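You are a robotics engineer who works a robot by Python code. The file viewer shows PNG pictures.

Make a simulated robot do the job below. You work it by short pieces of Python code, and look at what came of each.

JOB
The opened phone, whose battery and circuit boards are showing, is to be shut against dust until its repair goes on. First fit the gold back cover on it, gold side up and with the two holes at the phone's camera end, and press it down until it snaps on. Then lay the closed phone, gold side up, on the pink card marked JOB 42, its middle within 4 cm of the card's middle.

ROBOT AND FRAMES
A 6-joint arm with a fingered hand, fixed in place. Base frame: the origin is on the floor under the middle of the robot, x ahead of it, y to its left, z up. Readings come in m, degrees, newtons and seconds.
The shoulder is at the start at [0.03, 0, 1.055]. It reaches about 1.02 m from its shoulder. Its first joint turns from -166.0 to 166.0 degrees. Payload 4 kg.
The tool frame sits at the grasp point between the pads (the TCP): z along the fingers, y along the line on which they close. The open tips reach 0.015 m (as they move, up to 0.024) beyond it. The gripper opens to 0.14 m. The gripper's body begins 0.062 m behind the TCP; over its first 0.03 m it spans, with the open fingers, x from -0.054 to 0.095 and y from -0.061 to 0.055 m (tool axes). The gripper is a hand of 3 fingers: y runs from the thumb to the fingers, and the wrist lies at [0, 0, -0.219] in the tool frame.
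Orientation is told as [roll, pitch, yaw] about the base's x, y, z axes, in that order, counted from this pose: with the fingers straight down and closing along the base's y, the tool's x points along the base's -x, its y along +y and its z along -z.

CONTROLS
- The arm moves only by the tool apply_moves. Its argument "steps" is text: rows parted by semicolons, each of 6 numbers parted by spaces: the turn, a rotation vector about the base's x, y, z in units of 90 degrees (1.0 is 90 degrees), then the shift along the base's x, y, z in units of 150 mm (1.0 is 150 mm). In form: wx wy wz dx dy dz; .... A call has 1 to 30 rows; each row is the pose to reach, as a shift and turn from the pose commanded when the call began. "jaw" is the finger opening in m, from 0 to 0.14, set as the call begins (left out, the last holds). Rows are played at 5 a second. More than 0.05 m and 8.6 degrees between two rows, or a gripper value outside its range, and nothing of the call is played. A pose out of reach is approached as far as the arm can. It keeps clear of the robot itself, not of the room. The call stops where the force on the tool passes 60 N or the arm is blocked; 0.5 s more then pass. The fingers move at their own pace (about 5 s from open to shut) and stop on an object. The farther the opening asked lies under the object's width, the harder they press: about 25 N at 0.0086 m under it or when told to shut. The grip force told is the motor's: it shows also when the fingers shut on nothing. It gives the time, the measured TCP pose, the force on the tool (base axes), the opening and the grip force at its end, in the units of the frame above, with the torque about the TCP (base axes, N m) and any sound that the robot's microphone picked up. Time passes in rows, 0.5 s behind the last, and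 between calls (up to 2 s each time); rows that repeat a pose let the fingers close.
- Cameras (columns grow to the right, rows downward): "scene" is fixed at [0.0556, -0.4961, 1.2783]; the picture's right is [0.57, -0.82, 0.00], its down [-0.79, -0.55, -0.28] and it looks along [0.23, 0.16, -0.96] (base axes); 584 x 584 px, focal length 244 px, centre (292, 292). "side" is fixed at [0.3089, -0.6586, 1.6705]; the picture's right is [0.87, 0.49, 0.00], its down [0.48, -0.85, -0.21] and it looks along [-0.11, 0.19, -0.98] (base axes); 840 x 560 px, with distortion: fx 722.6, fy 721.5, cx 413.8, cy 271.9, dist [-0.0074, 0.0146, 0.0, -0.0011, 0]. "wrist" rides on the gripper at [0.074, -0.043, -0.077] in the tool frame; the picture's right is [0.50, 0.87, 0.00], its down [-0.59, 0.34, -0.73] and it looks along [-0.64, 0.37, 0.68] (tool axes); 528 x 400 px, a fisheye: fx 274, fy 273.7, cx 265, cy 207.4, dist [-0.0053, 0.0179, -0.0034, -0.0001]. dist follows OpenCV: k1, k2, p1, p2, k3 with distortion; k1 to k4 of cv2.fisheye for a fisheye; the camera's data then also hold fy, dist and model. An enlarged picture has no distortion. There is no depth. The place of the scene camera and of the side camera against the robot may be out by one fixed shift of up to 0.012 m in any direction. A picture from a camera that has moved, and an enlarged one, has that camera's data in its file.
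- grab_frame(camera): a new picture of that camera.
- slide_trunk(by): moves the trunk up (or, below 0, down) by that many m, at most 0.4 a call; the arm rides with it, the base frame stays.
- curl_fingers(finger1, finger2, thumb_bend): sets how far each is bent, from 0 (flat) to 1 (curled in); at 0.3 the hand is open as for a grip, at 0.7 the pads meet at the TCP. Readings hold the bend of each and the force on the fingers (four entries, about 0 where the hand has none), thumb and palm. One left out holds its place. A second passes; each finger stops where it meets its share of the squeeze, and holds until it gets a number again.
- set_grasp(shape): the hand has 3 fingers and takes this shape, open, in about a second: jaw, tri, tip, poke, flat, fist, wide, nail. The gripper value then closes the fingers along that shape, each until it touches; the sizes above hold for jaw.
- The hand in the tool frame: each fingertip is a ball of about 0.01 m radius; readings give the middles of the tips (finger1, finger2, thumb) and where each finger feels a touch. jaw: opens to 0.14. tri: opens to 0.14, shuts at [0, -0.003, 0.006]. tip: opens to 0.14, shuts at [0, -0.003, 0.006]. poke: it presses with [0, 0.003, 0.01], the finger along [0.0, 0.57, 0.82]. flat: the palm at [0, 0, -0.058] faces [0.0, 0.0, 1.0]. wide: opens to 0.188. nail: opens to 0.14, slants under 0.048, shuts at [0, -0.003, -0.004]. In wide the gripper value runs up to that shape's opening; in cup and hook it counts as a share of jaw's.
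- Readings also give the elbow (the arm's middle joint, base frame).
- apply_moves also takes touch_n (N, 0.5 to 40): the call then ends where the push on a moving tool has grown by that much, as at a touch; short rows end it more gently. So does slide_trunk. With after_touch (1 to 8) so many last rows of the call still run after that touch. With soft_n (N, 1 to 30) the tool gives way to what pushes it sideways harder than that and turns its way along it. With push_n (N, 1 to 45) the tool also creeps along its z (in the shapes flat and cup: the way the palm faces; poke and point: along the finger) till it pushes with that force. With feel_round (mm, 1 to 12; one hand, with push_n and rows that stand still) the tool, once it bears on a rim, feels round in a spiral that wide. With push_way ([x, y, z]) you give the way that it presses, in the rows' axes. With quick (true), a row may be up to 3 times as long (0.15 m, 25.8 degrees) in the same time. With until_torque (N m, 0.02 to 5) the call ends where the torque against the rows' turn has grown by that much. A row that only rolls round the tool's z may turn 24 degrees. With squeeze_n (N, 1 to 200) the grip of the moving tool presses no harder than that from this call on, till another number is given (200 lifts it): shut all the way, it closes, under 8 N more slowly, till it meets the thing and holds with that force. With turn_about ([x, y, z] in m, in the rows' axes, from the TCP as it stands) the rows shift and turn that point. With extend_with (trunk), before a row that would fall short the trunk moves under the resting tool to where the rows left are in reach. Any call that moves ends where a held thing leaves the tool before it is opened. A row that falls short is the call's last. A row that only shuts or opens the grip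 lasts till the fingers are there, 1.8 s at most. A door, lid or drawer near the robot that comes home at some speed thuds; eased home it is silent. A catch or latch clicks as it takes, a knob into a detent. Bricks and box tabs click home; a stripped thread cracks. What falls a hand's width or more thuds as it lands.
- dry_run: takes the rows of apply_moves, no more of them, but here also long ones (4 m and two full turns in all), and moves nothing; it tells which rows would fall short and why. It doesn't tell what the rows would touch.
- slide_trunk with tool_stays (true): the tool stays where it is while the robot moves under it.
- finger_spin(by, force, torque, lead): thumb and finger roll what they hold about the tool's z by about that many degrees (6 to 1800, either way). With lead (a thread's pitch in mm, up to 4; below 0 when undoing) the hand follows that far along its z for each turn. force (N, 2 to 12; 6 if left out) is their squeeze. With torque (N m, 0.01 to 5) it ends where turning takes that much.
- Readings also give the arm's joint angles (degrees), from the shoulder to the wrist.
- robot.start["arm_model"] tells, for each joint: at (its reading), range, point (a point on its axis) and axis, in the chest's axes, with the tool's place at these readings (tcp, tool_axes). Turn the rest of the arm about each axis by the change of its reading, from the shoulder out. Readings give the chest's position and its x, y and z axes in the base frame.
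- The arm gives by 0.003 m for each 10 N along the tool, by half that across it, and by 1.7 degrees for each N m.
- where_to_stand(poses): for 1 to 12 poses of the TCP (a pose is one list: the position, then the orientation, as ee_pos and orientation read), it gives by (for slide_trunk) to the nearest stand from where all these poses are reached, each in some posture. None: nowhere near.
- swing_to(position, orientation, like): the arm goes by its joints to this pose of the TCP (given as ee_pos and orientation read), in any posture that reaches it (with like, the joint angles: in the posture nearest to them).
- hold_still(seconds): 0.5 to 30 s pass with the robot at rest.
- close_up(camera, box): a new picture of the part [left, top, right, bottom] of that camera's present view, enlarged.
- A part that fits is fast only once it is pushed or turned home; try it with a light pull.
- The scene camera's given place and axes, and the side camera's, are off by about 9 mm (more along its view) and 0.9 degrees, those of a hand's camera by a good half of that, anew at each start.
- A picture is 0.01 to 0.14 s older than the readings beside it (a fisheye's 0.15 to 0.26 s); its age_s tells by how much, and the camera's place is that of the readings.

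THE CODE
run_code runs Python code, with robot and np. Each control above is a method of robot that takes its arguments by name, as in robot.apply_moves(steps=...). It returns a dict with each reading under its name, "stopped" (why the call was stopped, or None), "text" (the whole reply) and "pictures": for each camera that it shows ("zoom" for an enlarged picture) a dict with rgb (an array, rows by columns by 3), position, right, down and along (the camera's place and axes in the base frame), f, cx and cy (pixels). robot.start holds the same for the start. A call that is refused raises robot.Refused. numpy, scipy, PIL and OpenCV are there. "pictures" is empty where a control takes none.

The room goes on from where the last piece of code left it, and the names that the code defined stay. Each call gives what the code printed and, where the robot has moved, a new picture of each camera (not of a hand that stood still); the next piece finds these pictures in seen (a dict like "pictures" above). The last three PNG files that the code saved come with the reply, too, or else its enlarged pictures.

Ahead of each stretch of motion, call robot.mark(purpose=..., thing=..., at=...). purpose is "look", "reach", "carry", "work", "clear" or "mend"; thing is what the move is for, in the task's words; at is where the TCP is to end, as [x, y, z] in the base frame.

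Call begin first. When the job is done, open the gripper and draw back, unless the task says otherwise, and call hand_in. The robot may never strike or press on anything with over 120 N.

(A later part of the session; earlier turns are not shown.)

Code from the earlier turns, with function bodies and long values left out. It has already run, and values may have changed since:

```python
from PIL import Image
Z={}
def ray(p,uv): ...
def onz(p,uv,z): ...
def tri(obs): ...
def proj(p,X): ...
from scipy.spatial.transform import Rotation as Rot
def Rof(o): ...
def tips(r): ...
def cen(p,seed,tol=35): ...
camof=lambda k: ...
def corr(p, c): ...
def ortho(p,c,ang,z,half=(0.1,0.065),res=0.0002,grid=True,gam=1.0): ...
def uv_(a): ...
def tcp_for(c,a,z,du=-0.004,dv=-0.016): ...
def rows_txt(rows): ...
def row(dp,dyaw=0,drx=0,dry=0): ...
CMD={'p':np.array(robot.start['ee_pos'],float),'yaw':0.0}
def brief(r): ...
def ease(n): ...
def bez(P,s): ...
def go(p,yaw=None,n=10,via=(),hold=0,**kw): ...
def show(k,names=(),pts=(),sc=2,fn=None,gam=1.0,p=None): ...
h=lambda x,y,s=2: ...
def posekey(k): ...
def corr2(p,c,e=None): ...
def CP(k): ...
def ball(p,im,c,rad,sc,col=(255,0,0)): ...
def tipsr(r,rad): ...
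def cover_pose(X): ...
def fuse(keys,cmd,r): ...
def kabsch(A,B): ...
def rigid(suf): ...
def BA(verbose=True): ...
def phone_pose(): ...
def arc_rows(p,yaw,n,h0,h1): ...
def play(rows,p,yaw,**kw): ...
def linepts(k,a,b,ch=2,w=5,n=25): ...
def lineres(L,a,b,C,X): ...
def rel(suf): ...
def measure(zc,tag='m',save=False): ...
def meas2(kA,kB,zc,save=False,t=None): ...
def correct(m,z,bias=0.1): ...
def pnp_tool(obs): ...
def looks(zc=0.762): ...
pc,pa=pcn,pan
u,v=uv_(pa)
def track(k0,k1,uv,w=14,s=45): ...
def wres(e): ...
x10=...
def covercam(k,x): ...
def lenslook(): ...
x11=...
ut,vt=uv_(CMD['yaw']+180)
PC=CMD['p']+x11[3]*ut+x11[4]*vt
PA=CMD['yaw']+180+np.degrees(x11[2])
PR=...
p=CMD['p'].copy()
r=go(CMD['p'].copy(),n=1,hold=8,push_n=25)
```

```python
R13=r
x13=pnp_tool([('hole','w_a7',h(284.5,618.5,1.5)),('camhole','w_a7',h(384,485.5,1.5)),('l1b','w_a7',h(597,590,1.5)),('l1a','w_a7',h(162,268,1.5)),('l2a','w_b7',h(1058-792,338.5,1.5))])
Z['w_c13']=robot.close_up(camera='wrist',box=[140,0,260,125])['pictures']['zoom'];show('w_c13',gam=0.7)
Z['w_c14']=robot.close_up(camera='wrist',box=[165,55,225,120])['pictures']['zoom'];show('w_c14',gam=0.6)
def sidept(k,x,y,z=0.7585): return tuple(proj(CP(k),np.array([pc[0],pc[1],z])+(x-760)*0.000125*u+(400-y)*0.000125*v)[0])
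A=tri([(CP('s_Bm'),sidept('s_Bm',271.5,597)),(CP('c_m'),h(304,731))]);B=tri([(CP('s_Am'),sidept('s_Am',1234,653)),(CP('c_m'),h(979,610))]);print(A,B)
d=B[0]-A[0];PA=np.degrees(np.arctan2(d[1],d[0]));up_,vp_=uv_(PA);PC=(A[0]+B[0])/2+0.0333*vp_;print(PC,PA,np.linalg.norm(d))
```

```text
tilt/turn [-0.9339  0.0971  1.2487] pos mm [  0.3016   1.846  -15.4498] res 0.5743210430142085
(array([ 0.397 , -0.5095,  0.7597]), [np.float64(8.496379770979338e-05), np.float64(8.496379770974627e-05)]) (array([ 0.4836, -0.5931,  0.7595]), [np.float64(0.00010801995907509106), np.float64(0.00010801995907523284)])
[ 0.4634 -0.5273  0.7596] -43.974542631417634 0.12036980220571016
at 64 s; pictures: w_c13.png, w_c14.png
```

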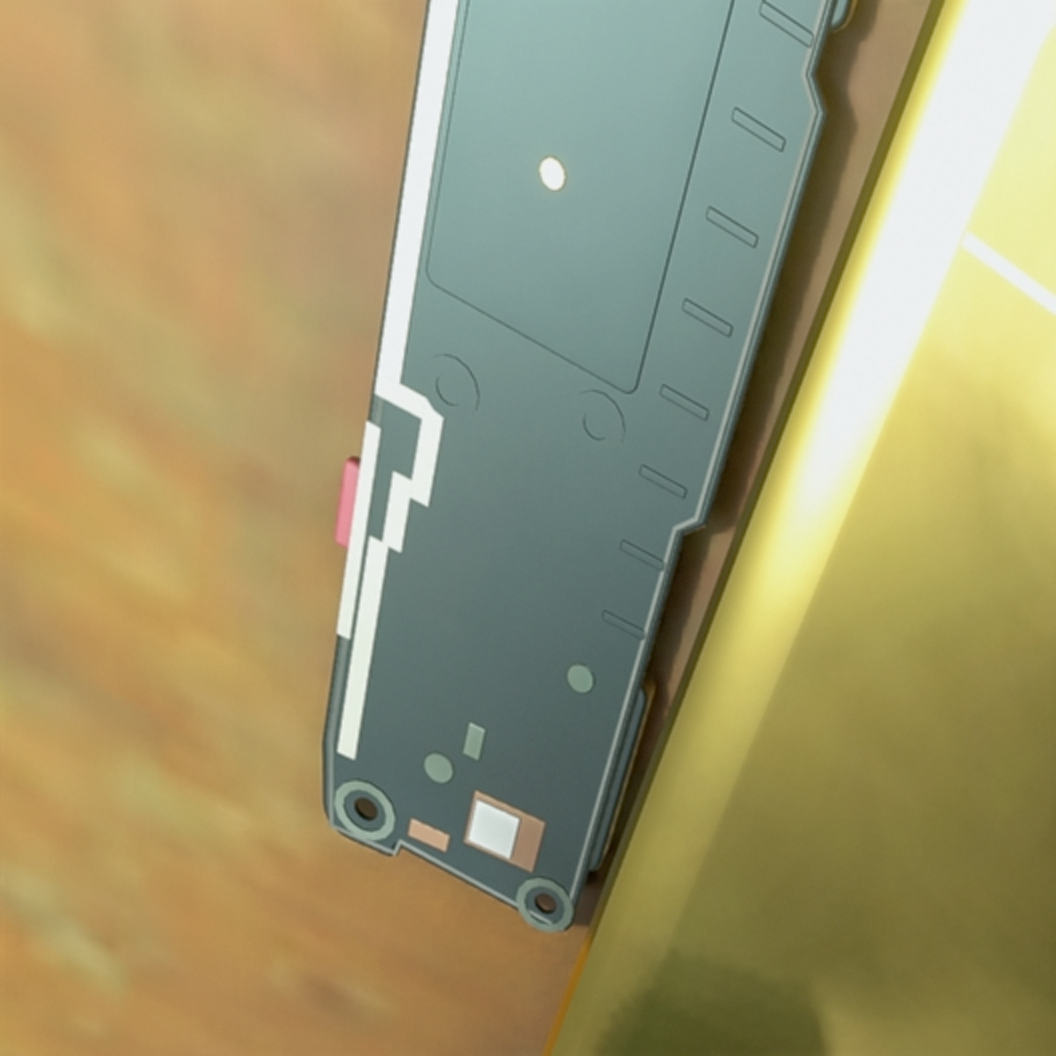

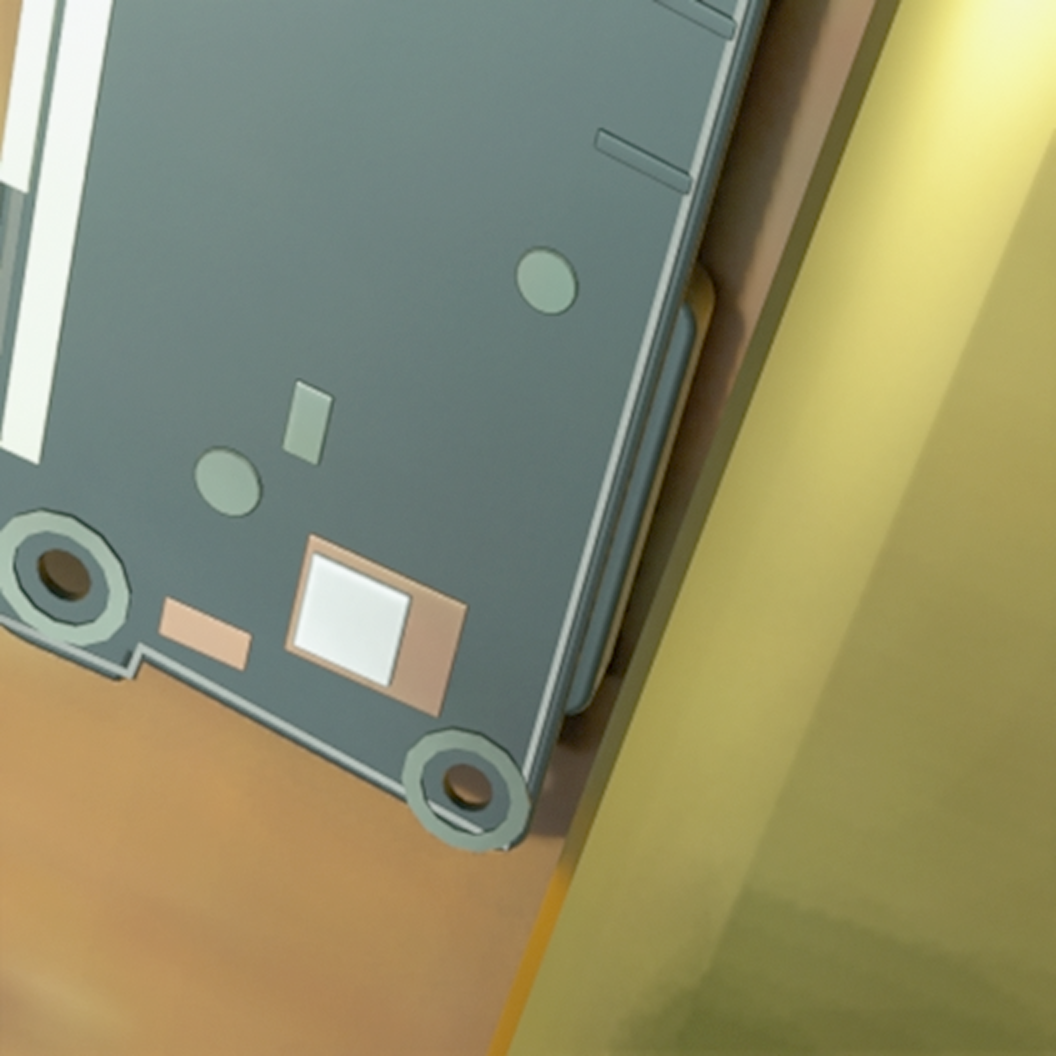

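```python
G3=PC-0.001*up_-0.0255*vp_;G3[2]=0.768
robot.mark(purpose='reach',thing='closed phone',at=[float(x) for x in G3])
CMD['p'][2]=0.7665
p=CMD['p'].copy();p[2]=0.783
r=go(p,n=5,squeeze_n=12)
CMD['p'][2]=r['ee_pos'][2];print(CMD)
r=robot.curl_fingers(finger1=0.48,finger2=0.48,thumb_bend=0.325);brief(r)
p=G3.copy();p[2]=0.781;Y=PA-180;TILT=-1.0
Rt=Rot.from_rotvec(np.radians(TILT)*up_)*Rot.from_euler('z',Y-CMD['yaw'],degrees=True);w=np.degrees(Rt.as_rotvec())/90
rows=[list(w*s)+list((p-CMD['p'])*s/0.15) for s in ease(10)]
r=play(rows,p,Y)
print(CMD,[((t-PC)@up_,(t-PC)@vp_,t[2]) for t in tips(r)])
```

```text
{'stopped': None, 'time_s': 65.6, 'ee_pos': [0.4614, -0.5293, 0.7818], 'orientation': [0.0, -0.1, 135.0], 'force': [1.2, -0.2, -1.0], 'wrist_torque': [-0.01, -0.03, 0.02], 'opening': 0.0386, 'gripper_force': 0.1, 'bend': [0.58, 0.58, 0.59], 'finger forces': [0.0, 0.0, 0.0, 0.0, 0.0, 0.1], 'fingertips': [[0.0265, 0.0157, 0.0068], [-0.0271, 0.0157, 0.0059], [-0.0003, -0.0308, 0.0051]]}
['joint angles: [50.7, 63.5, 0.0, 130.0, 0.1, 90.0, 84.3]', 'elbow: [0.238, -0.2522, 1.2141]', "joints allow a turn about the tool's z of: [80.0, -250.0]", 'trunk travel left (down, up): [-0.054, 0.536]', 'chest position: [0.0008, 0.0005, 1.0554]']
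{'p': array([ 0.4629, -0.529 ,  0.7818]), 'yaw': np.float64(-225.09345079101277)}
{'stopped': None, 'time_s': 66.9, 'ee_pos': [0.4612, -0.5295, 0.7817], 'orientation': [0.0, -0.1, 135.0], 'force': [0.3, 0.3, 0.2], 'wrist_torque': [-0.05, 0.02, -0.02], 'opening': 0.0915, 'gripper_force': 0.0, 'bend': [0.5, 0.5, 0.32], 'finger forces': [0.1, 0.0, 0.0, 0.0, 0.0, 0.0], 'fingertips': [[0.0396, 0.0231, 0.0067], [-0.0388, 0.022, 0.0056], [0.0008, -0.0765, 0.0057]]}
['mean force: [0.06, 0.05, -0.31]', 'joint angles: [50.7, 63.6, 0.0, 130.0, 0.1, 90.0, 84.2]', 'elbow: [0.238, -0.2522, 1.2141]', 'trunk travel left (down, up): [-0.054, 0.536]', 'chest position: [0.0008, 0.0004, 1.0554]']
{'stopped': None, 'time_s': 69.3, 'ee_pos': [0.4454, -0.5454, 0.7808], 'orientation': [0.9, -0.3, 135.9], 'force': [0.0, 0.7, -0.3], 'wrist_torque': [-0.01, 0.0, 0.0], 'opening': 0.0944, 'gripper_force': 0.0, 'bend': [0.48, 0.48, 0.32], 'finger forces': [0.1, 0.0, 0.1, 0.0, 0.0, 0.0], 'fingertips': [[0.042, 0.0247, 0.0062], [-0.0421, 0.0237, 0.0063], [0.0002, -0.0778, 0.0066]]}
['joint angles: [52.4, 63.9, 0.0, 129.6, -0.9, 90.1, 81.5]', 'elbow: [0.2302, -0.2582, 1.2152]', "joints allow a turn about the tool's z of: [90.0, -250.0]", 'trunk travel left (down, up): [-0.054, 0.536]', 'chest position: [0.0008, 0.0004, 1.0554]']
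{'p': array([ 0.445, -0.545,  0.781]), 'yaw': np.float64(-223.97454263141765)} [(np.float64(0.04151214243188933), np.float64(-0.05038459262306604), np.float64(0.7747689047946704)), (np.float64(-0.04258492297884286), np.float64(-0.04920214138727578), np.float64(0.775093555958251)), (np.float64(-7.331148283520943e-05), np.float64(0.052187782446273166), np.float64(0.7729778449572761))]
at 69 s; pictures: scene, wrist, side
```

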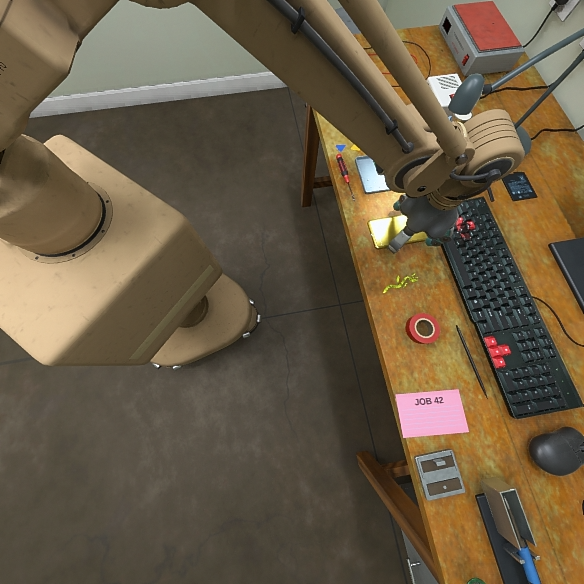

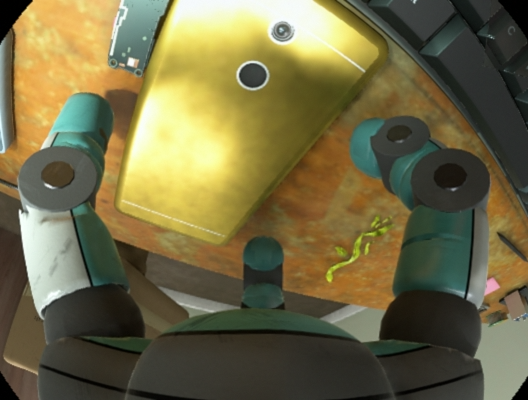

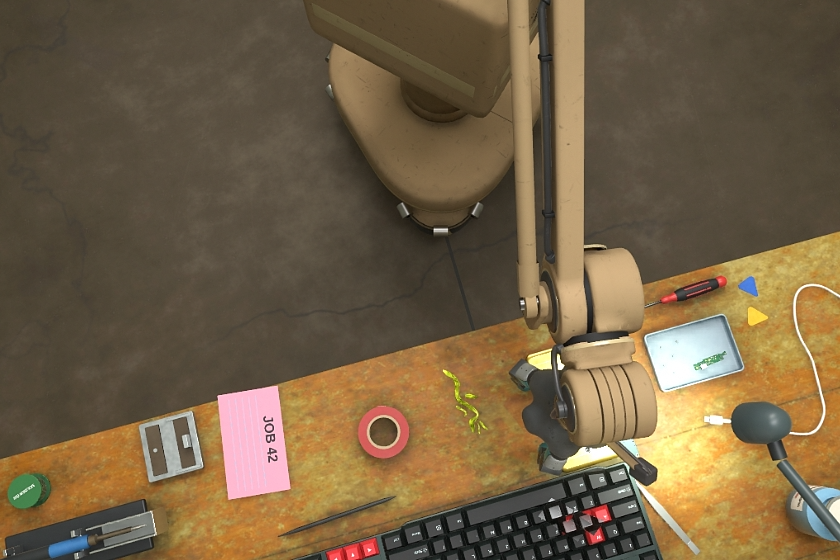

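```python
dxy=-0.0006*vp_
rows=[row(dxy*min(1,dz/0.006)+[0,0,-dz]) for dz in [0.002,0.006,0.009,0.011,0.012,0.0128,0.0135,0.0142,0.0149,0.0156]]
p=CMD['p']+dxy-[0,0,0.0156]
r=play(rows,p,CMD['yaw'],touch_n=2);CMD['p'][:2]=p[:2]
print(CMD,np.array([((t-PC)@up_,(t-PC)@vp_,t[2]) for t in tips(r)]))
Z['w_t']=Z['w_t'];Z['w_th']=robot.close_up(camera='wrist',box=[50,60,170,170])['pictures']['zoom'];Z['w_fg']=robot.close_up(camera='wrist',box=[300,90,430,210])['pictures']['zoom']
Image.fromarray(np.hstack([Z['w_th']['rgb'],Z['w_fg']['rgb']])).save('o1.png')
```

```text
{'stopped': "stopped in row 9: the force on the tool changed by as much as was asked; the commanded pose now lies on the row's line, as far along as the tool got", 'time_s': 71.6, 'ee_pos': [0.4447, -0.5456, 0.7677], 'orientation': [0.9, -0.2, 135.9], 'force': [0.7, 0.2, 1.3], 'wrist_torque': [-0.04, -0.02, 0.01], 'opening': 0.0945, 'gripper_force': 0.5, 'bend': [0.48, 0.48, 0.32], 'finger forces': [0.7, 0.0, 0.0, 0.0, 0.1, 0.0], 'fingertips': [[0.042, 0.0247, 0.0062], [-0.0421, 0.0237, 0.0063], [0.0002, -0.0778, 0.0066]]}
['touch: [[0.0449, 0.019, 0.0184], -, -]', 'joint angles: [52.5, 65.4, 0.0, 130.7, -0.9, 90.1, 81.5]', 'elbow: [0.2346, -0.2629, 1.2082]', "joints allow a turn about the tool's z of: [90.0, -250.0]", 'trunk travel left (down, up): [-0.054, 0.536]', 'chest position: [0.0008, 0.0005, 1.0554]', "stopped in row 9: the force on the tool changed by as much as was asked; the commanded pose now lies on the row's line, as far along as the tool got"]
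{'p': array([ 0.4446, -0.5454,  0.7677]), 'yaw': np.float64(-223.97454263141765)} [[ 0.0412 -0.051   0.7617]
 [-0.0429 -0.0498  0.7619]
 [-0.0004  0.0516  0.7599]]
at 72 s; pictures: scene, wrist, side, o1.png
```

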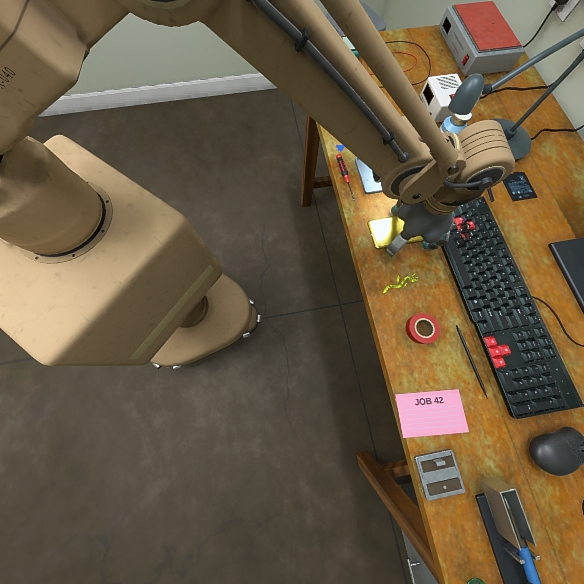

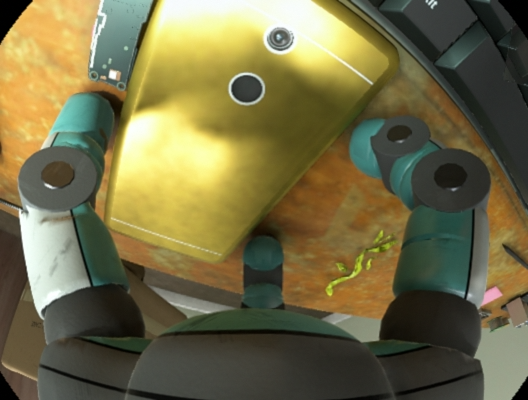

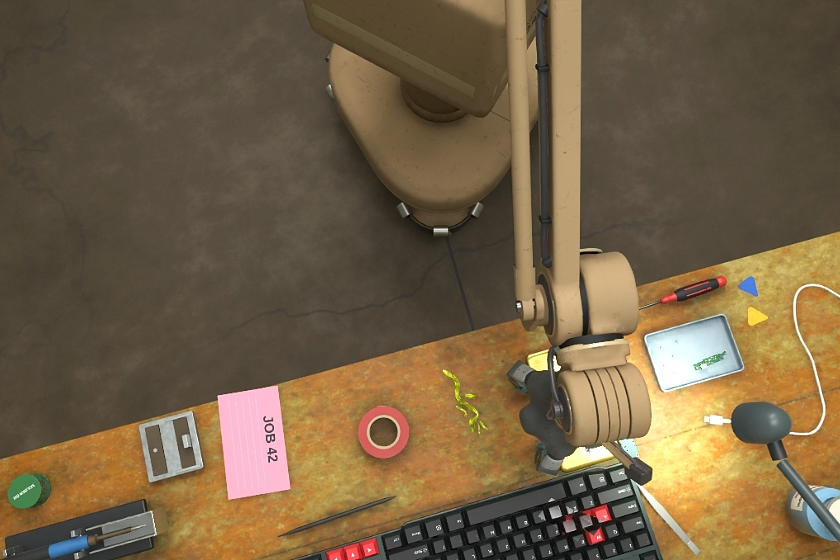

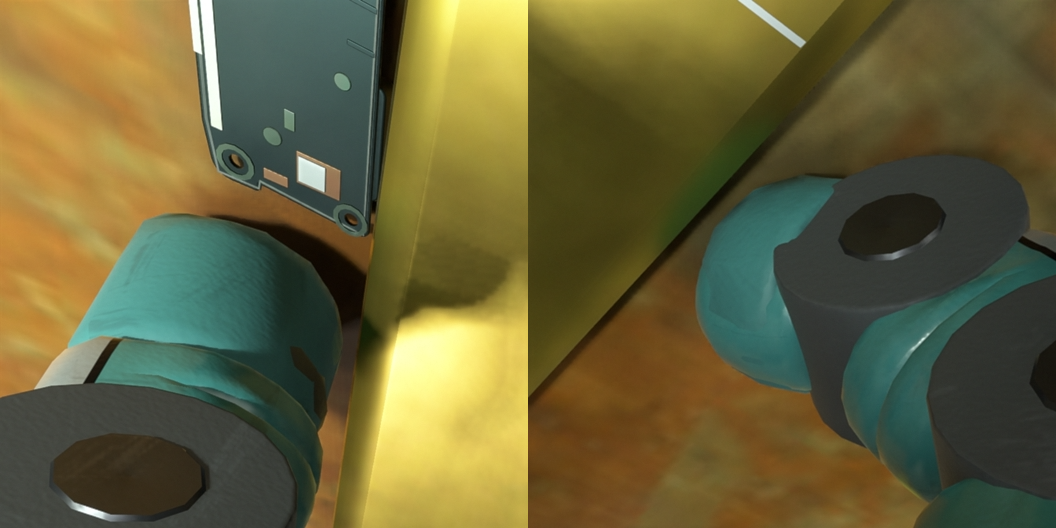

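```python
r=robot.curl_fingers(finger1=0.555,finger2=0.555,thumb_bend=0.395);brief(r)
def grip(r):
    print(np.array([((t-PC)@up_,(t-PC)@vp_,t[2]) for t in tips(r)]))
    Z['w_a7']=robot.close_up(camera='wrist',box=[210,0,430,140])['pictures']['zoom']
    Z['w_b7']=robot.close_up(camera='wrist',box=[105,165,305,305])['pictures']['zoom']
    Z['w_th']=robot.close_up(camera='wrist',box=[50,60,170,170])['pictures']['zoom']
    Image.fromarray(np.hstack([Z['w_a7']['rgb'],Z['w_b7']['rgb'],Z['w_th']['rgb']])).save('o1.png')
    Z['c_m']=robot.close_up(camera='scene',box=[360,205,445,265])['pictures']['zoom'];show('c_m',gam=0.7)
grip(r)
```

```text
{'stopped': None, 'time_s': 72.9, 'ee_pos': [0.4453, -0.5453, 0.7693], 'orientation': [0.9, -0.3, 136.2], 'force': [0.8, 1.4, 3.9], 'wrist_torque': [0.12, 0.0, 0.1], 'opening': 0.085, 'gripper_force': 6.6, 'bend': [0.5, 0.52, 0.38], 'finger forces': [0.5, 6.2, 0.1, 0.0, 6.7, 0.0], 'fingertips': [[0.0397, 0.0228, 0.0066], [-0.0357, 0.0199, 0.0068], [-0.0004, -0.0685, 0.0045]]}
['mean force: [0.12, -0.03, 2.14]', 'touch: [[0.0393, 0.0136, 0.0108], [-0.0351, 0.0145, 0.0115], [-0.0004, -0.0641, 0.0099]]', 'joint angles: [52.4, 65.2, 0.0, 130.8, -0.9, 90.1, 81.4]', 'elbow: [0.2317, -0.2617, 1.2085]', 'trunk travel left (down, up): [-0.054, 0.536]', 'chest position: [0.0007, 0.0007, 1.0554]']
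[[ 0.0392 -0.0483  0.7629]
 [-0.0362 -0.0456  0.763 ]
 [-0.0012  0.0429  0.7637]]
at 73 s; pictures: scene, wrist, side, o1.png, c_m.png
```

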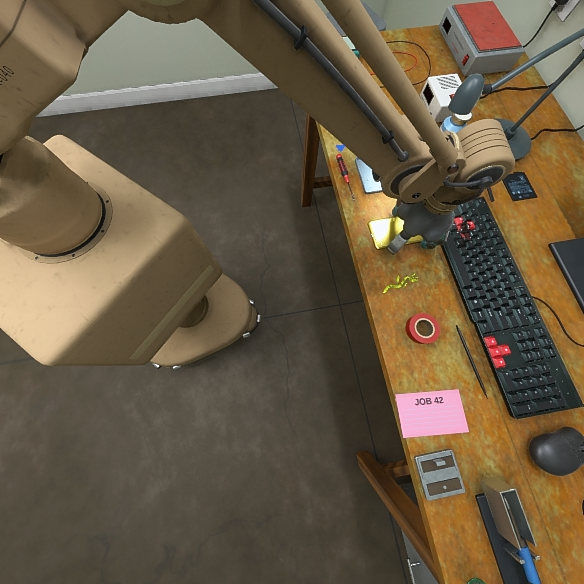

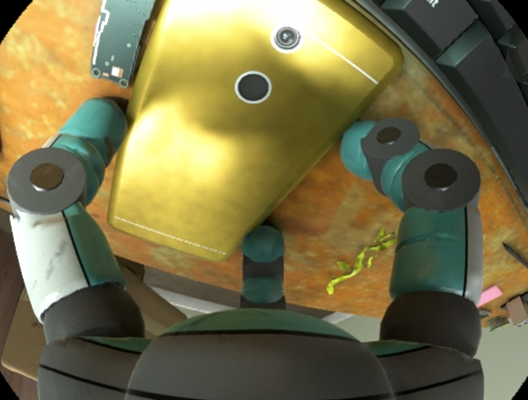

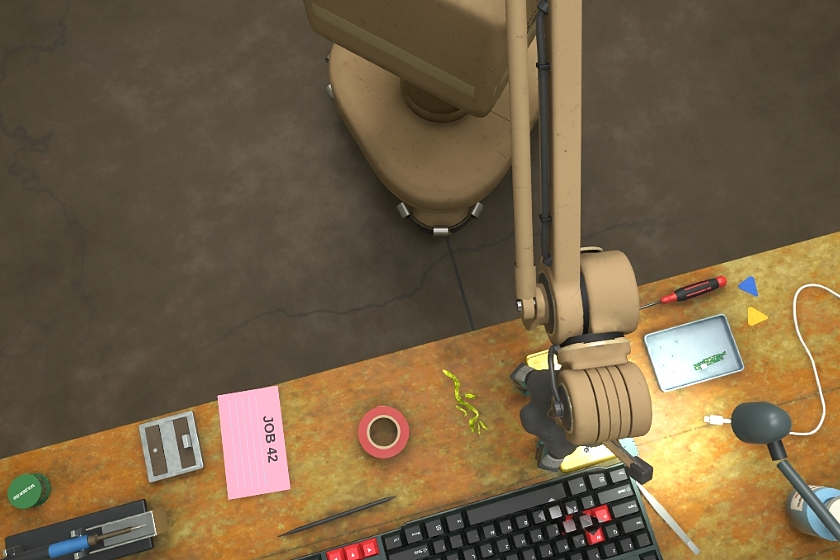

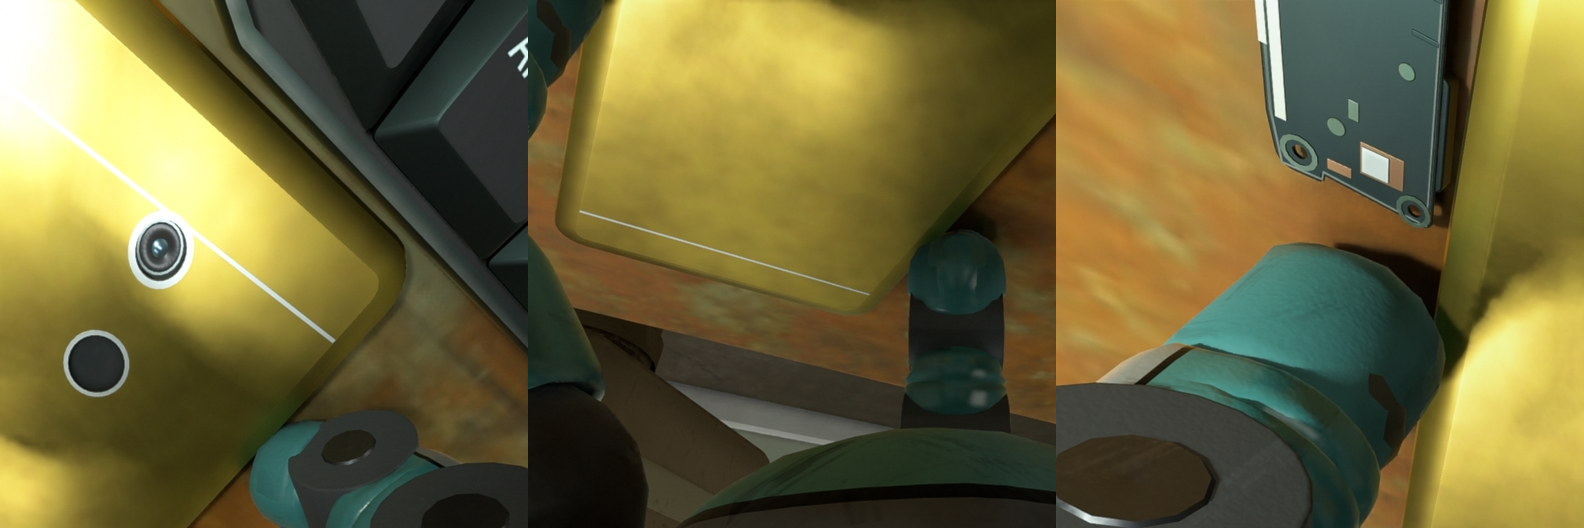

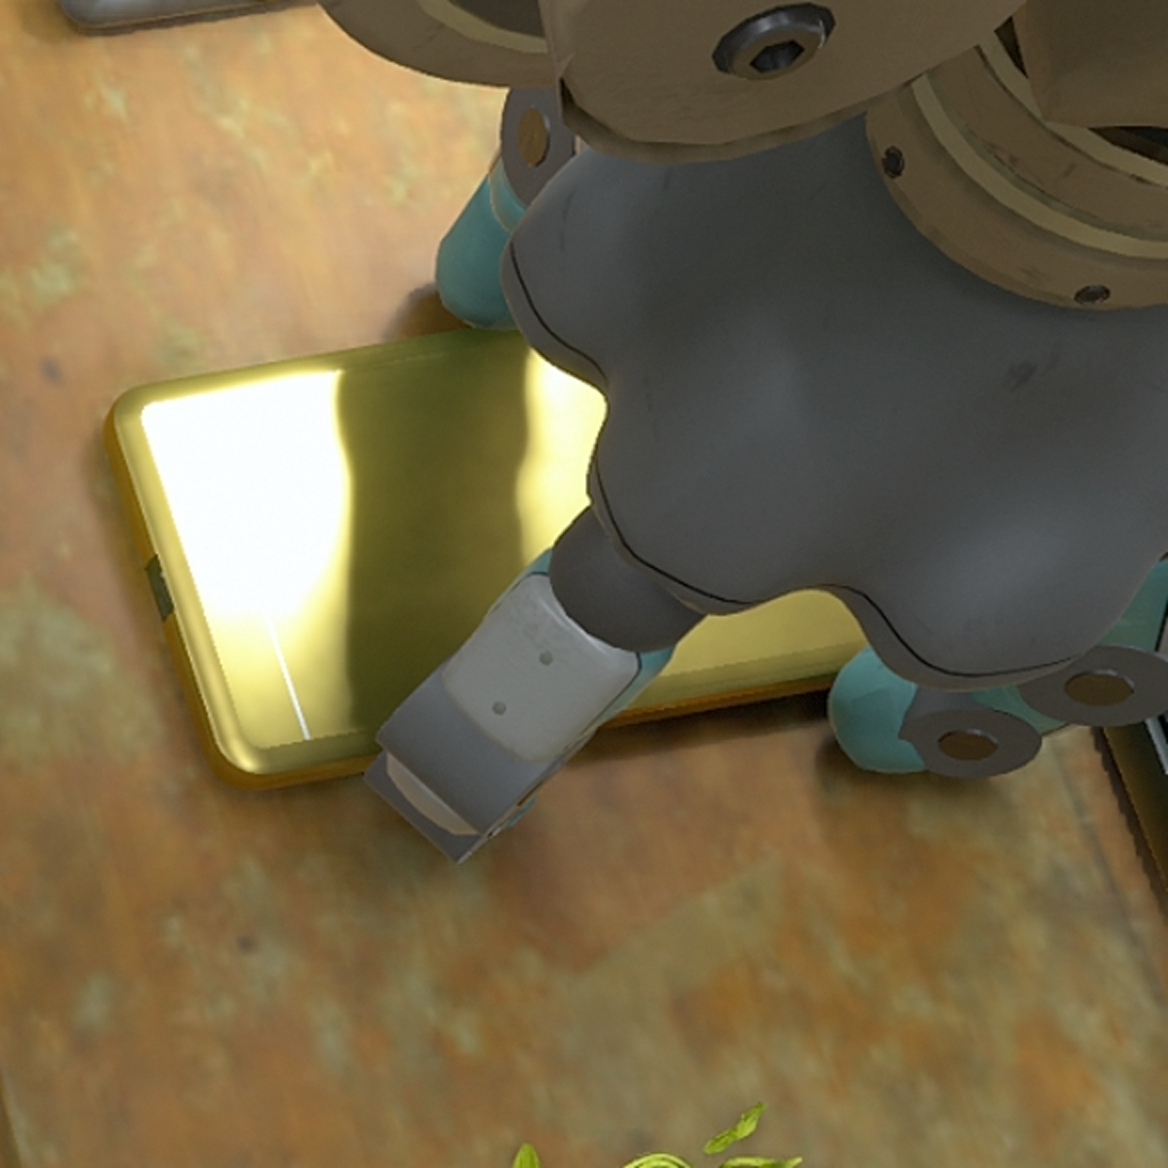

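```python
r=go(CMD['p']-[0,0,0.002],n=2,hold=3)
grip(r)
```

```text
{'stopped': None, 'time_s': 74.1, 'ee_pos': [0.4436, -0.5436, 0.7699], 'orientation': [-0.1, -0.1, 136.4], 'force': [-1.1, 0.7, 10.9], 'wrist_torque': [0.48, -0.44, 0.19], 'opening': 0.0784, 'gripper_force': 12.4, 'bend': [0.51, 0.53, 0.4], 'finger forces': [1.7, 8.7, 0.0, 0.0, 13.7, 0.1], 'fingertips': [[0.0381, 0.022, 0.0069], [-0.0347, 0.0204, 0.006], [-0.0002, -0.0637, 0.0047]]}
['mean force: [-0.68, 0.75, 11.76]', 'touch: [[0.0378, 0.0149, 0.0121], [-0.0348, 0.0134, 0.0151], [-0.0004, -0.0608, 0.0114]]', 'joint angles: [52.8, 65.3, 0.0, 130.5, 0.1, 90.2, 80.8]', 'elbow: [0.2306, -0.2635, 1.2113]', "joints allow a turn about the tool's z of: [90.0, -250.0]", 'trunk travel left (down, up): [-0.054, 0.536]', 'chest position: [-0.0002, 0.001, 1.0556]']
[[ 0.0353 -0.0472  0.7629]
 [-0.0375 -0.0461  0.7639]
 [-0.0036  0.0383  0.7653]]
at 75 s; pictures: scene, wrist, side, o1.png, c_m.png
```

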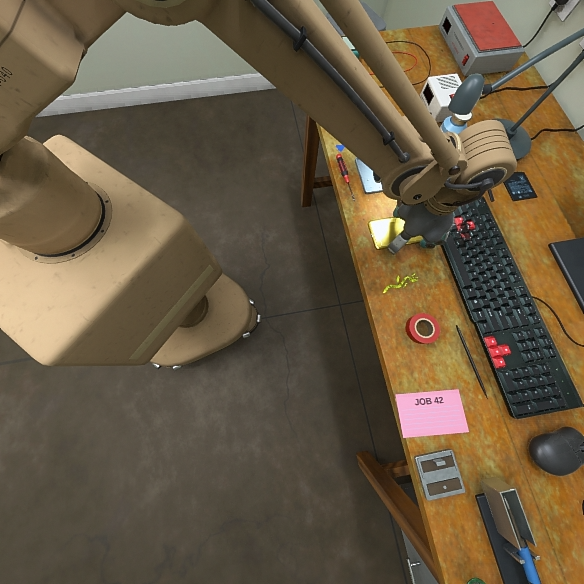

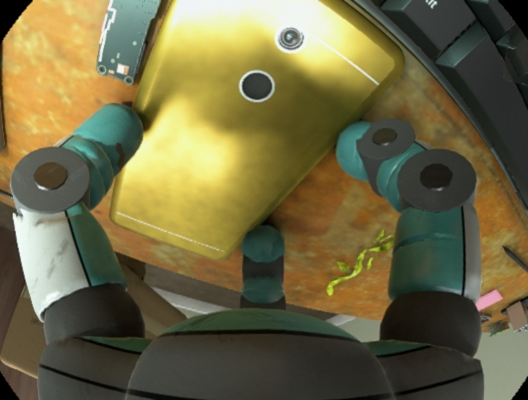

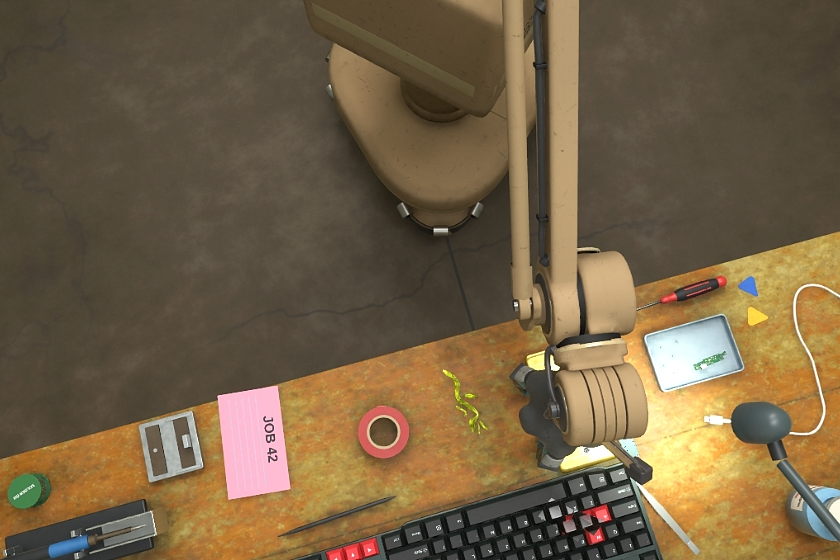

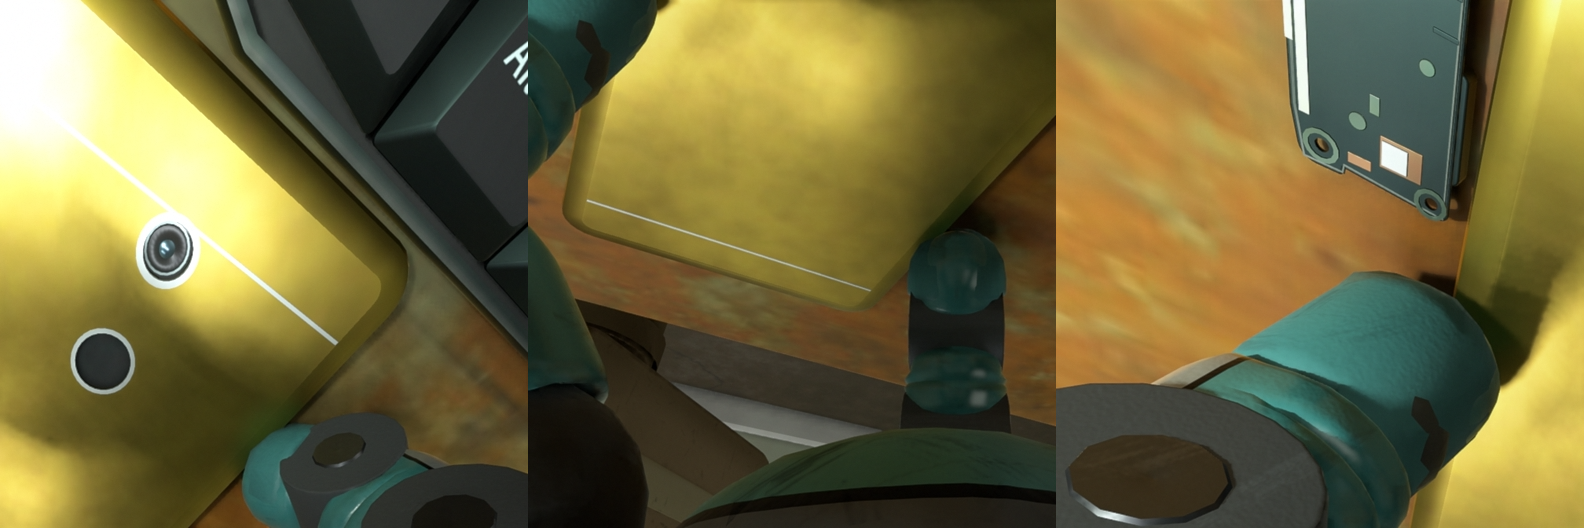

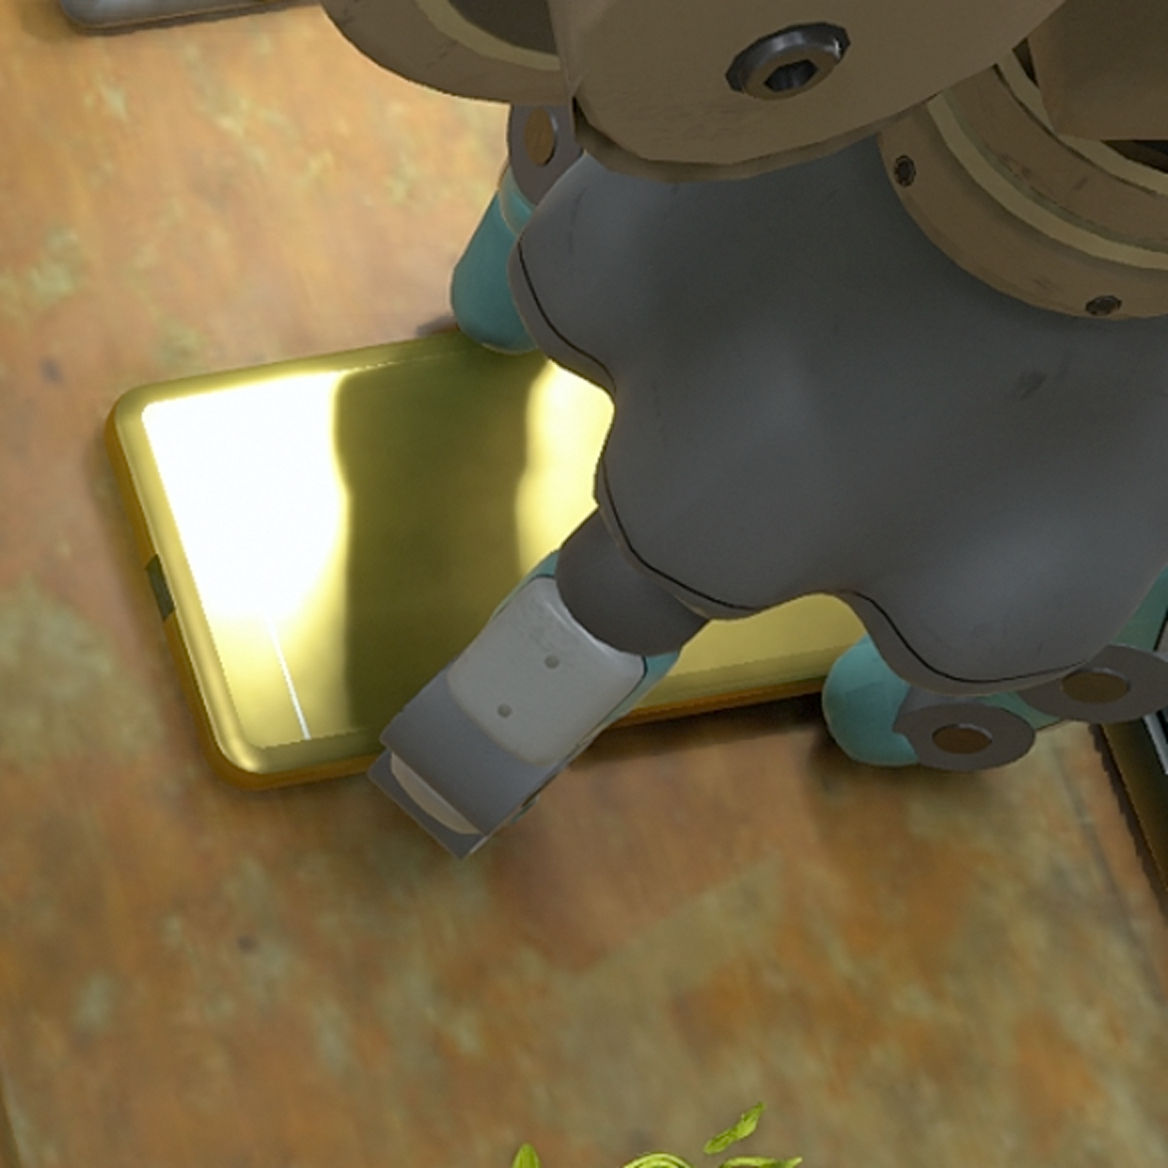

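```python
A=onz(CP('c_m'),h(307,739.5),0.7596);print('l2b moved',(A-np.array([0.397,-0.5095,0.7596]))@up_,(A-np.array([0.397,-0.5095,0.7596]))@vp_)
x14=pnp_tool([('hole','w_a7',(102.5,361)),('camhole','w_a7',(168.5,250.5)),('l1b','w_a7',(338,343)),('l2a','w_b7',(586.5-528,200)),('l2b','w_b7',(871-528,290.5))])
G4=PC-0.0005*up_-0.0335*vp_;G4[2]=0.768
robot.mark(purpose='mend',thing='closed phone',at=[float(x) for x in G4])
r=robot.curl_fingers(thumb_bend=0.318);brief(r)
p=G4.copy();p[2]=0.7705
w=np.radians(-1.6)*up_/(np.pi/2);TILT+=-1.6
rows=[list(w*s)+list((bez([CMD['p'],CMD['p']+[0,0,0.0055],p],s)-CMD['p'])/0.15) for s in ease(5)]
print([np.round(x,4) for x in r['fingertips']])
grip(r)
```

```text
l2b moved 4.617126732024081e-05 -0.0015087654999284303
tilt/turn [-0.1811 -0.372  -0.3628] pos mm [  2.1188  24.5317 -10.4266] res 0.548734915368243
{'stopped': None, 'time_s': 75.8, 'ee_pos': [0.4452, -0.5452, 0.7709], 'orientation': [0.0, -0.2, 136.3], 'force': [-0.7, -1.6, 10.5], 'wrist_torque': [0.37, -0.33, 0.06], 'opening': 0.0832, 'gripper_force': 7.4, 'bend': [0.52, 0.54, 0.32], 'finger forces': [1.7, 4.6, 0.0, 0.0, 7.8, 0.0], 'fingertips': [[0.0353, 0.0211, 0.0066], [-0.0328, 0.0189, 0.0066], [0.0001, -0.0716, 0.0076]]}
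['mean force: [-1.69, -1.0, 11.85]', 'touch: [[0.0358, 0.0131, 0.0123], [-0.0336, 0.0128, 0.015], [0.0001, -0.0644, 0.0118]]', 'joint angles: [52.8, 65.3, 0.0, 130.5, -0.1, 90.2, 81.0]', 'elbow: [0.2306, -0.2635, 1.2113]', 'trunk travel left (down, up): [-0.054, 0.536]', 'chest position: [-0.0003, 0.0008, 1.0555]']
[array([0.0353, 0.0211, 0.0066]), array([-0.0328,  0.0189,  0.0066]), array([ 0.0001, -0.0716,  0.0076])]
[[ 0.0347 -0.0464  0.7642]
 [-0.0334 -0.0446  0.7644]
 [-0.001   0.0461  0.7633]]
at 76 s; pictures: scene, wrist, side, o1.png, c_m.png
```

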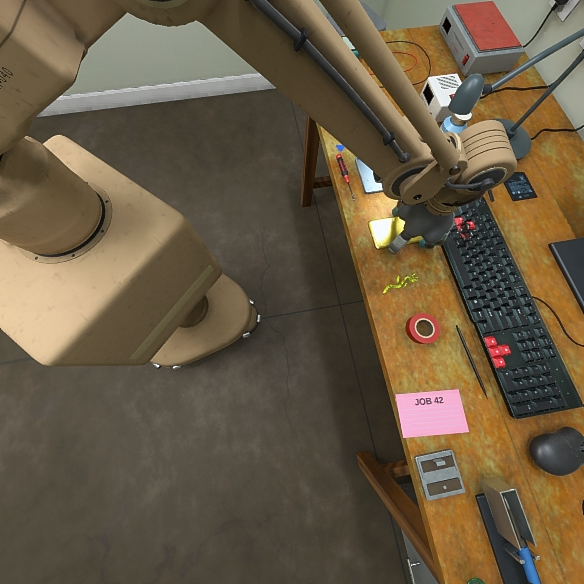

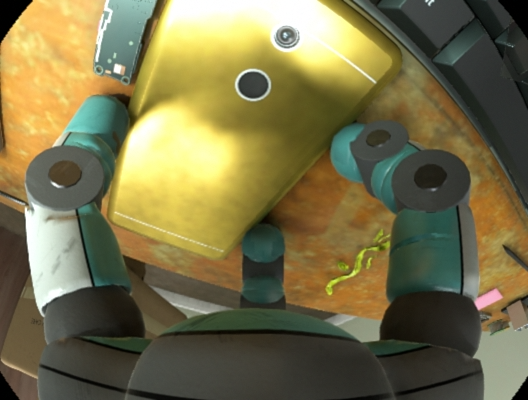

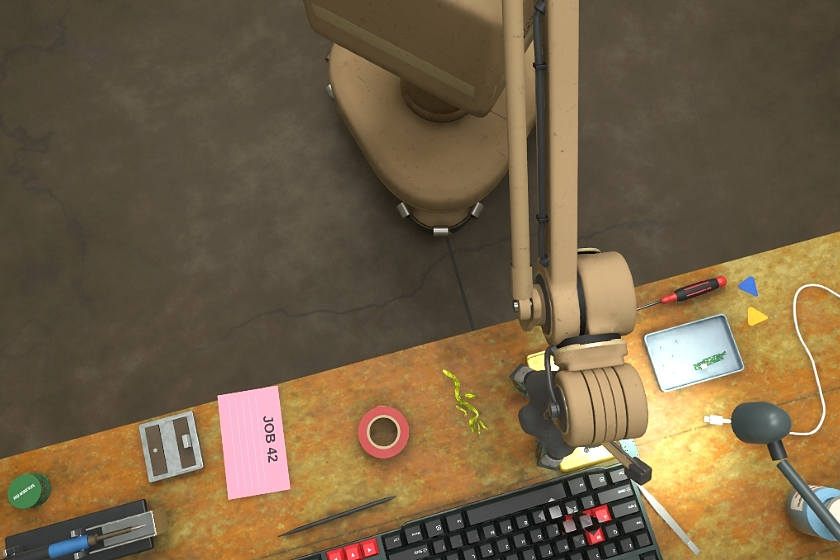

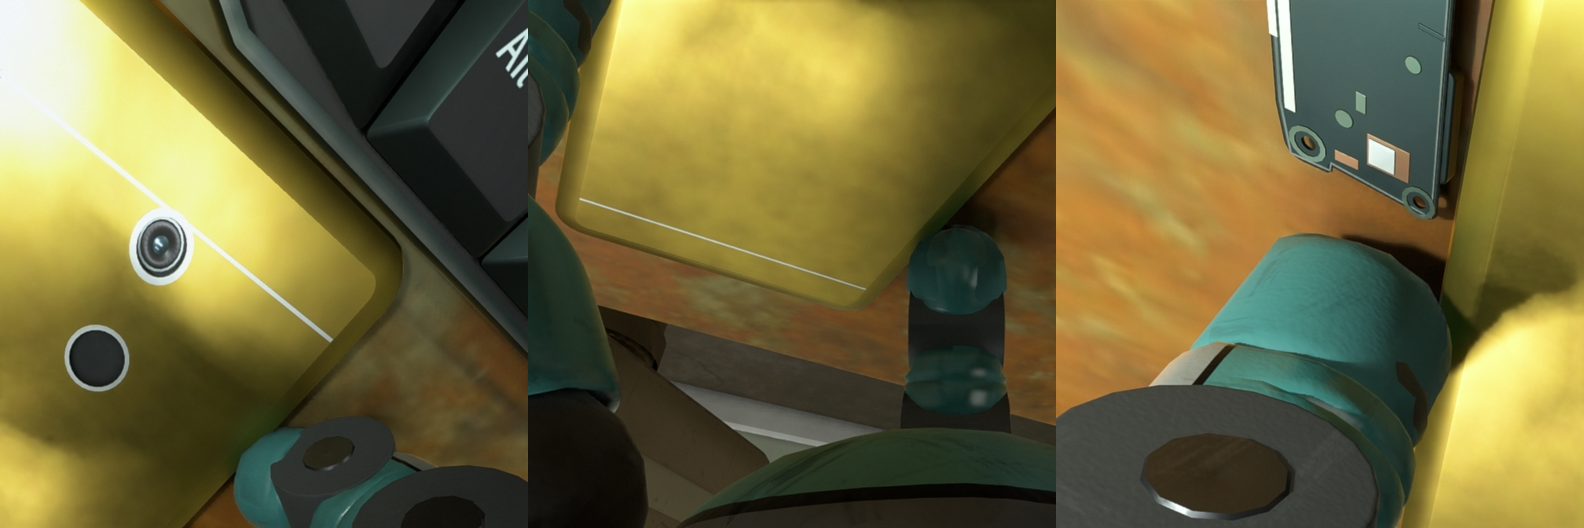

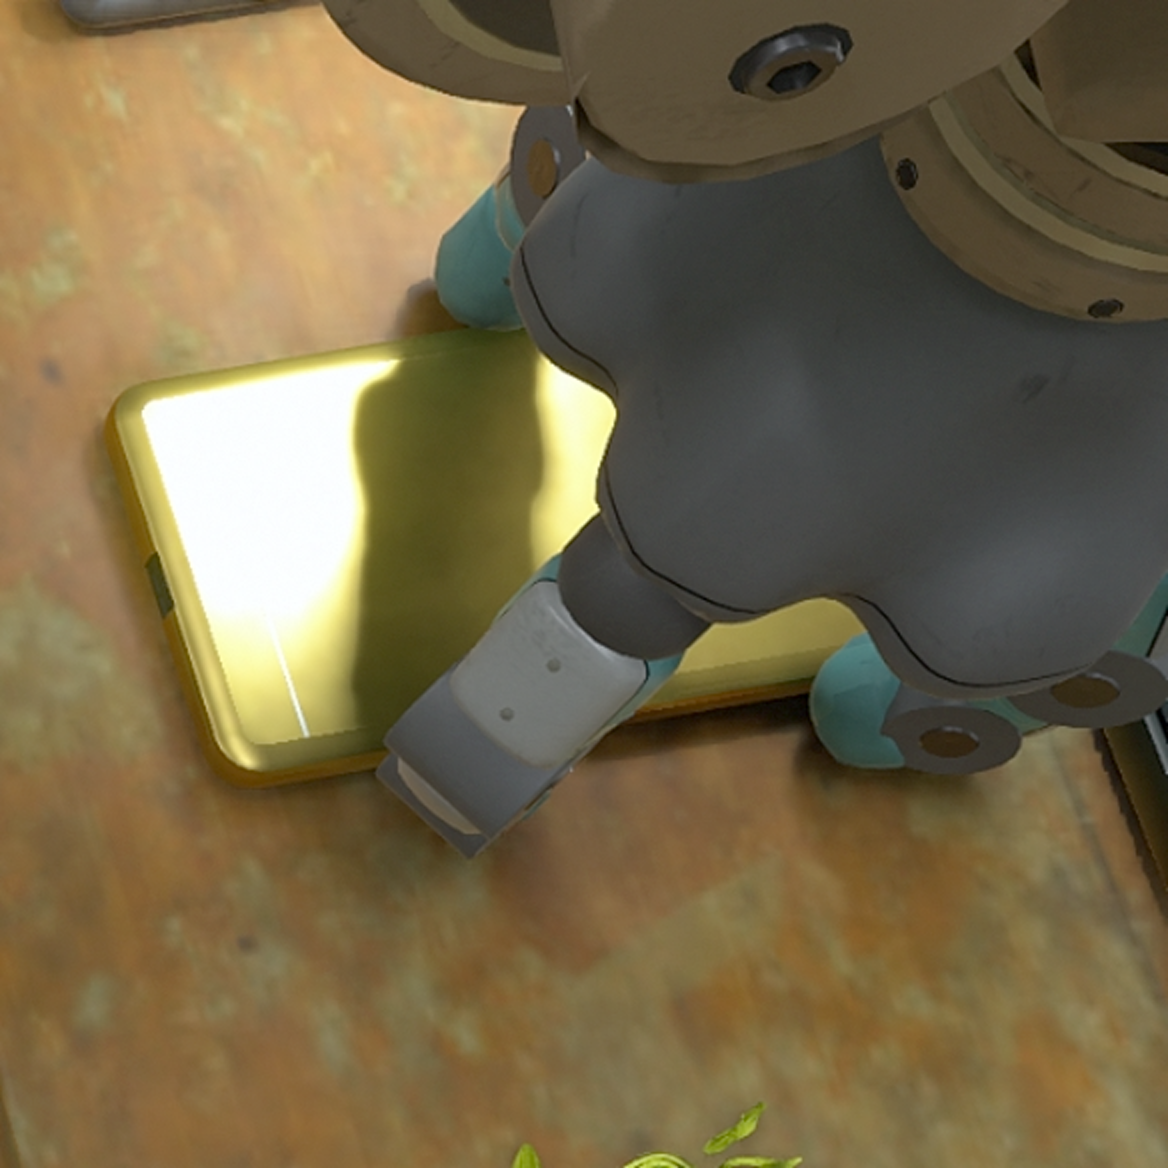

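```python
p=PC-0.0005*up_-0.0295*vp_;p[2]=0.7715
rows=[list(w*s)+list((bez([CMD['p'],CMD['p']+[0,0,0.0075],p],s)-CMD['p'])/0.15) for s in ease(5)]
r=play(rows,p,CMD['yaw'])
print(np.array([((t-PC)@up_,(t-PC)@vp_,t[2]) for t in tips(r)]))
if r['finger forces'][4]<0.8:
    rows=[row([0,0,-dz]) for dz in np.arange(1,9)*0.0008]
    p=CMD['p']-[0,0,0.0064]
    r=play(rows,p,CMD['yaw'],touch_n=3);CMD['p'][:2]=p[:2]
grip(r)
```

```text
{'stopped': 'stopped in row 2: the held thing left the tool; the commanded pose is now the measured one', 'time_s': 77.1, 'ee_pos': [0.4432, -0.545, 0.7678], 'orientation': [1.2, 0.2, 136.1], 'force': [-0.6, -0.5, 0.0], 'wrist_torque': [-0.05, 0.01, -0.01], 'opening': 0.0906, 'gripper_force': 0.3, 'bend': [0.53, 0.56, 0.31], 'finger forces': [0.9, 0.7, 0.0, 0.0, 0.1, 0.1], 'fingertips': [[0.0338, 0.0209, 0.0065], [-0.0297, 0.0168, 0.0046], [0.0001, -0.0799, 0.0055]]}
['touch: [[0.0361, 0.0128, 0.0185], [-0.03, 0.0104, 0.0114], -]', 'joint angles: [52.5, 65.1, 0.0, 131.0, -1.1, 89.6, 81.5]', 'elbow: [0.231, -0.2634, 1.2089]', "joints allow a turn about the tool's z of: [90.0, -250.0]", 'trunk travel left (down, up): [-0.054, 0.536]', 'chest position: [-0.0006, -0.0004, 1.0549]', 'stopped in row 2: the held thing left the tool; the commanded pose is now the measured one']
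[[ 0.0316 -0.0477  0.7619]
 [-0.0319 -0.0437  0.7634]
 [-0.0022  0.053   0.7606]]
{'stopped': "stopped in row 4: the force on the tool changed by as much as was asked; the commanded pose now lies on the row's line, as far along as the tool got", 'time_s': 78.5, 'ee_pos': [0.4433, -0.5464, 0.7678], 'orientation': [1.2, 0.2, 136.0], 'force': [-0.1, 0.0, 2.0], 'wrist_torque': [-0.06, -0.04, 0.03], 'opening': 0.0899, 'gripper_force': 0.8, 'bend': [0.53, 0.57, 0.31], 'finger forces': [1.8, 0.5, 0.0, 0.0, 0.1, 0.0], 'fingertips': [[0.0346, 0.0193, 0.0072], [-0.0297, 0.0168, 0.0046], [0.0001, -0.0799, 0.0055]]}
['touch: [[0.036, 0.013, 0.0182], [-0.03, 0.0092, 0.0109], -]', 'joint angles: [52.5, 65.2, 0.0, 130.9, -1.1, 89.6, 81.5]', 'elbow: [0.231, -0.2634, 1.2089]', "joints allow a turn about the tool's z of: [90.0, -250.0]", 'trunk travel left (down, up): [-0.054, 0.536]', 'chest position: [-0.0005, -0.0005, 1.0549]', "stopped in row 4: the force on the tool changed by as much as was asked; the commanded pose now lies on the row's line, as far along as the tool got"]
[[ 0.0334 -0.0471  0.7611]
 [-0.0309 -0.0446  0.7634]
 [-0.0011  0.0521  0.7606]]
at 78 s; pictures: scene, wrist, side, o1.png, c_m.png
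```

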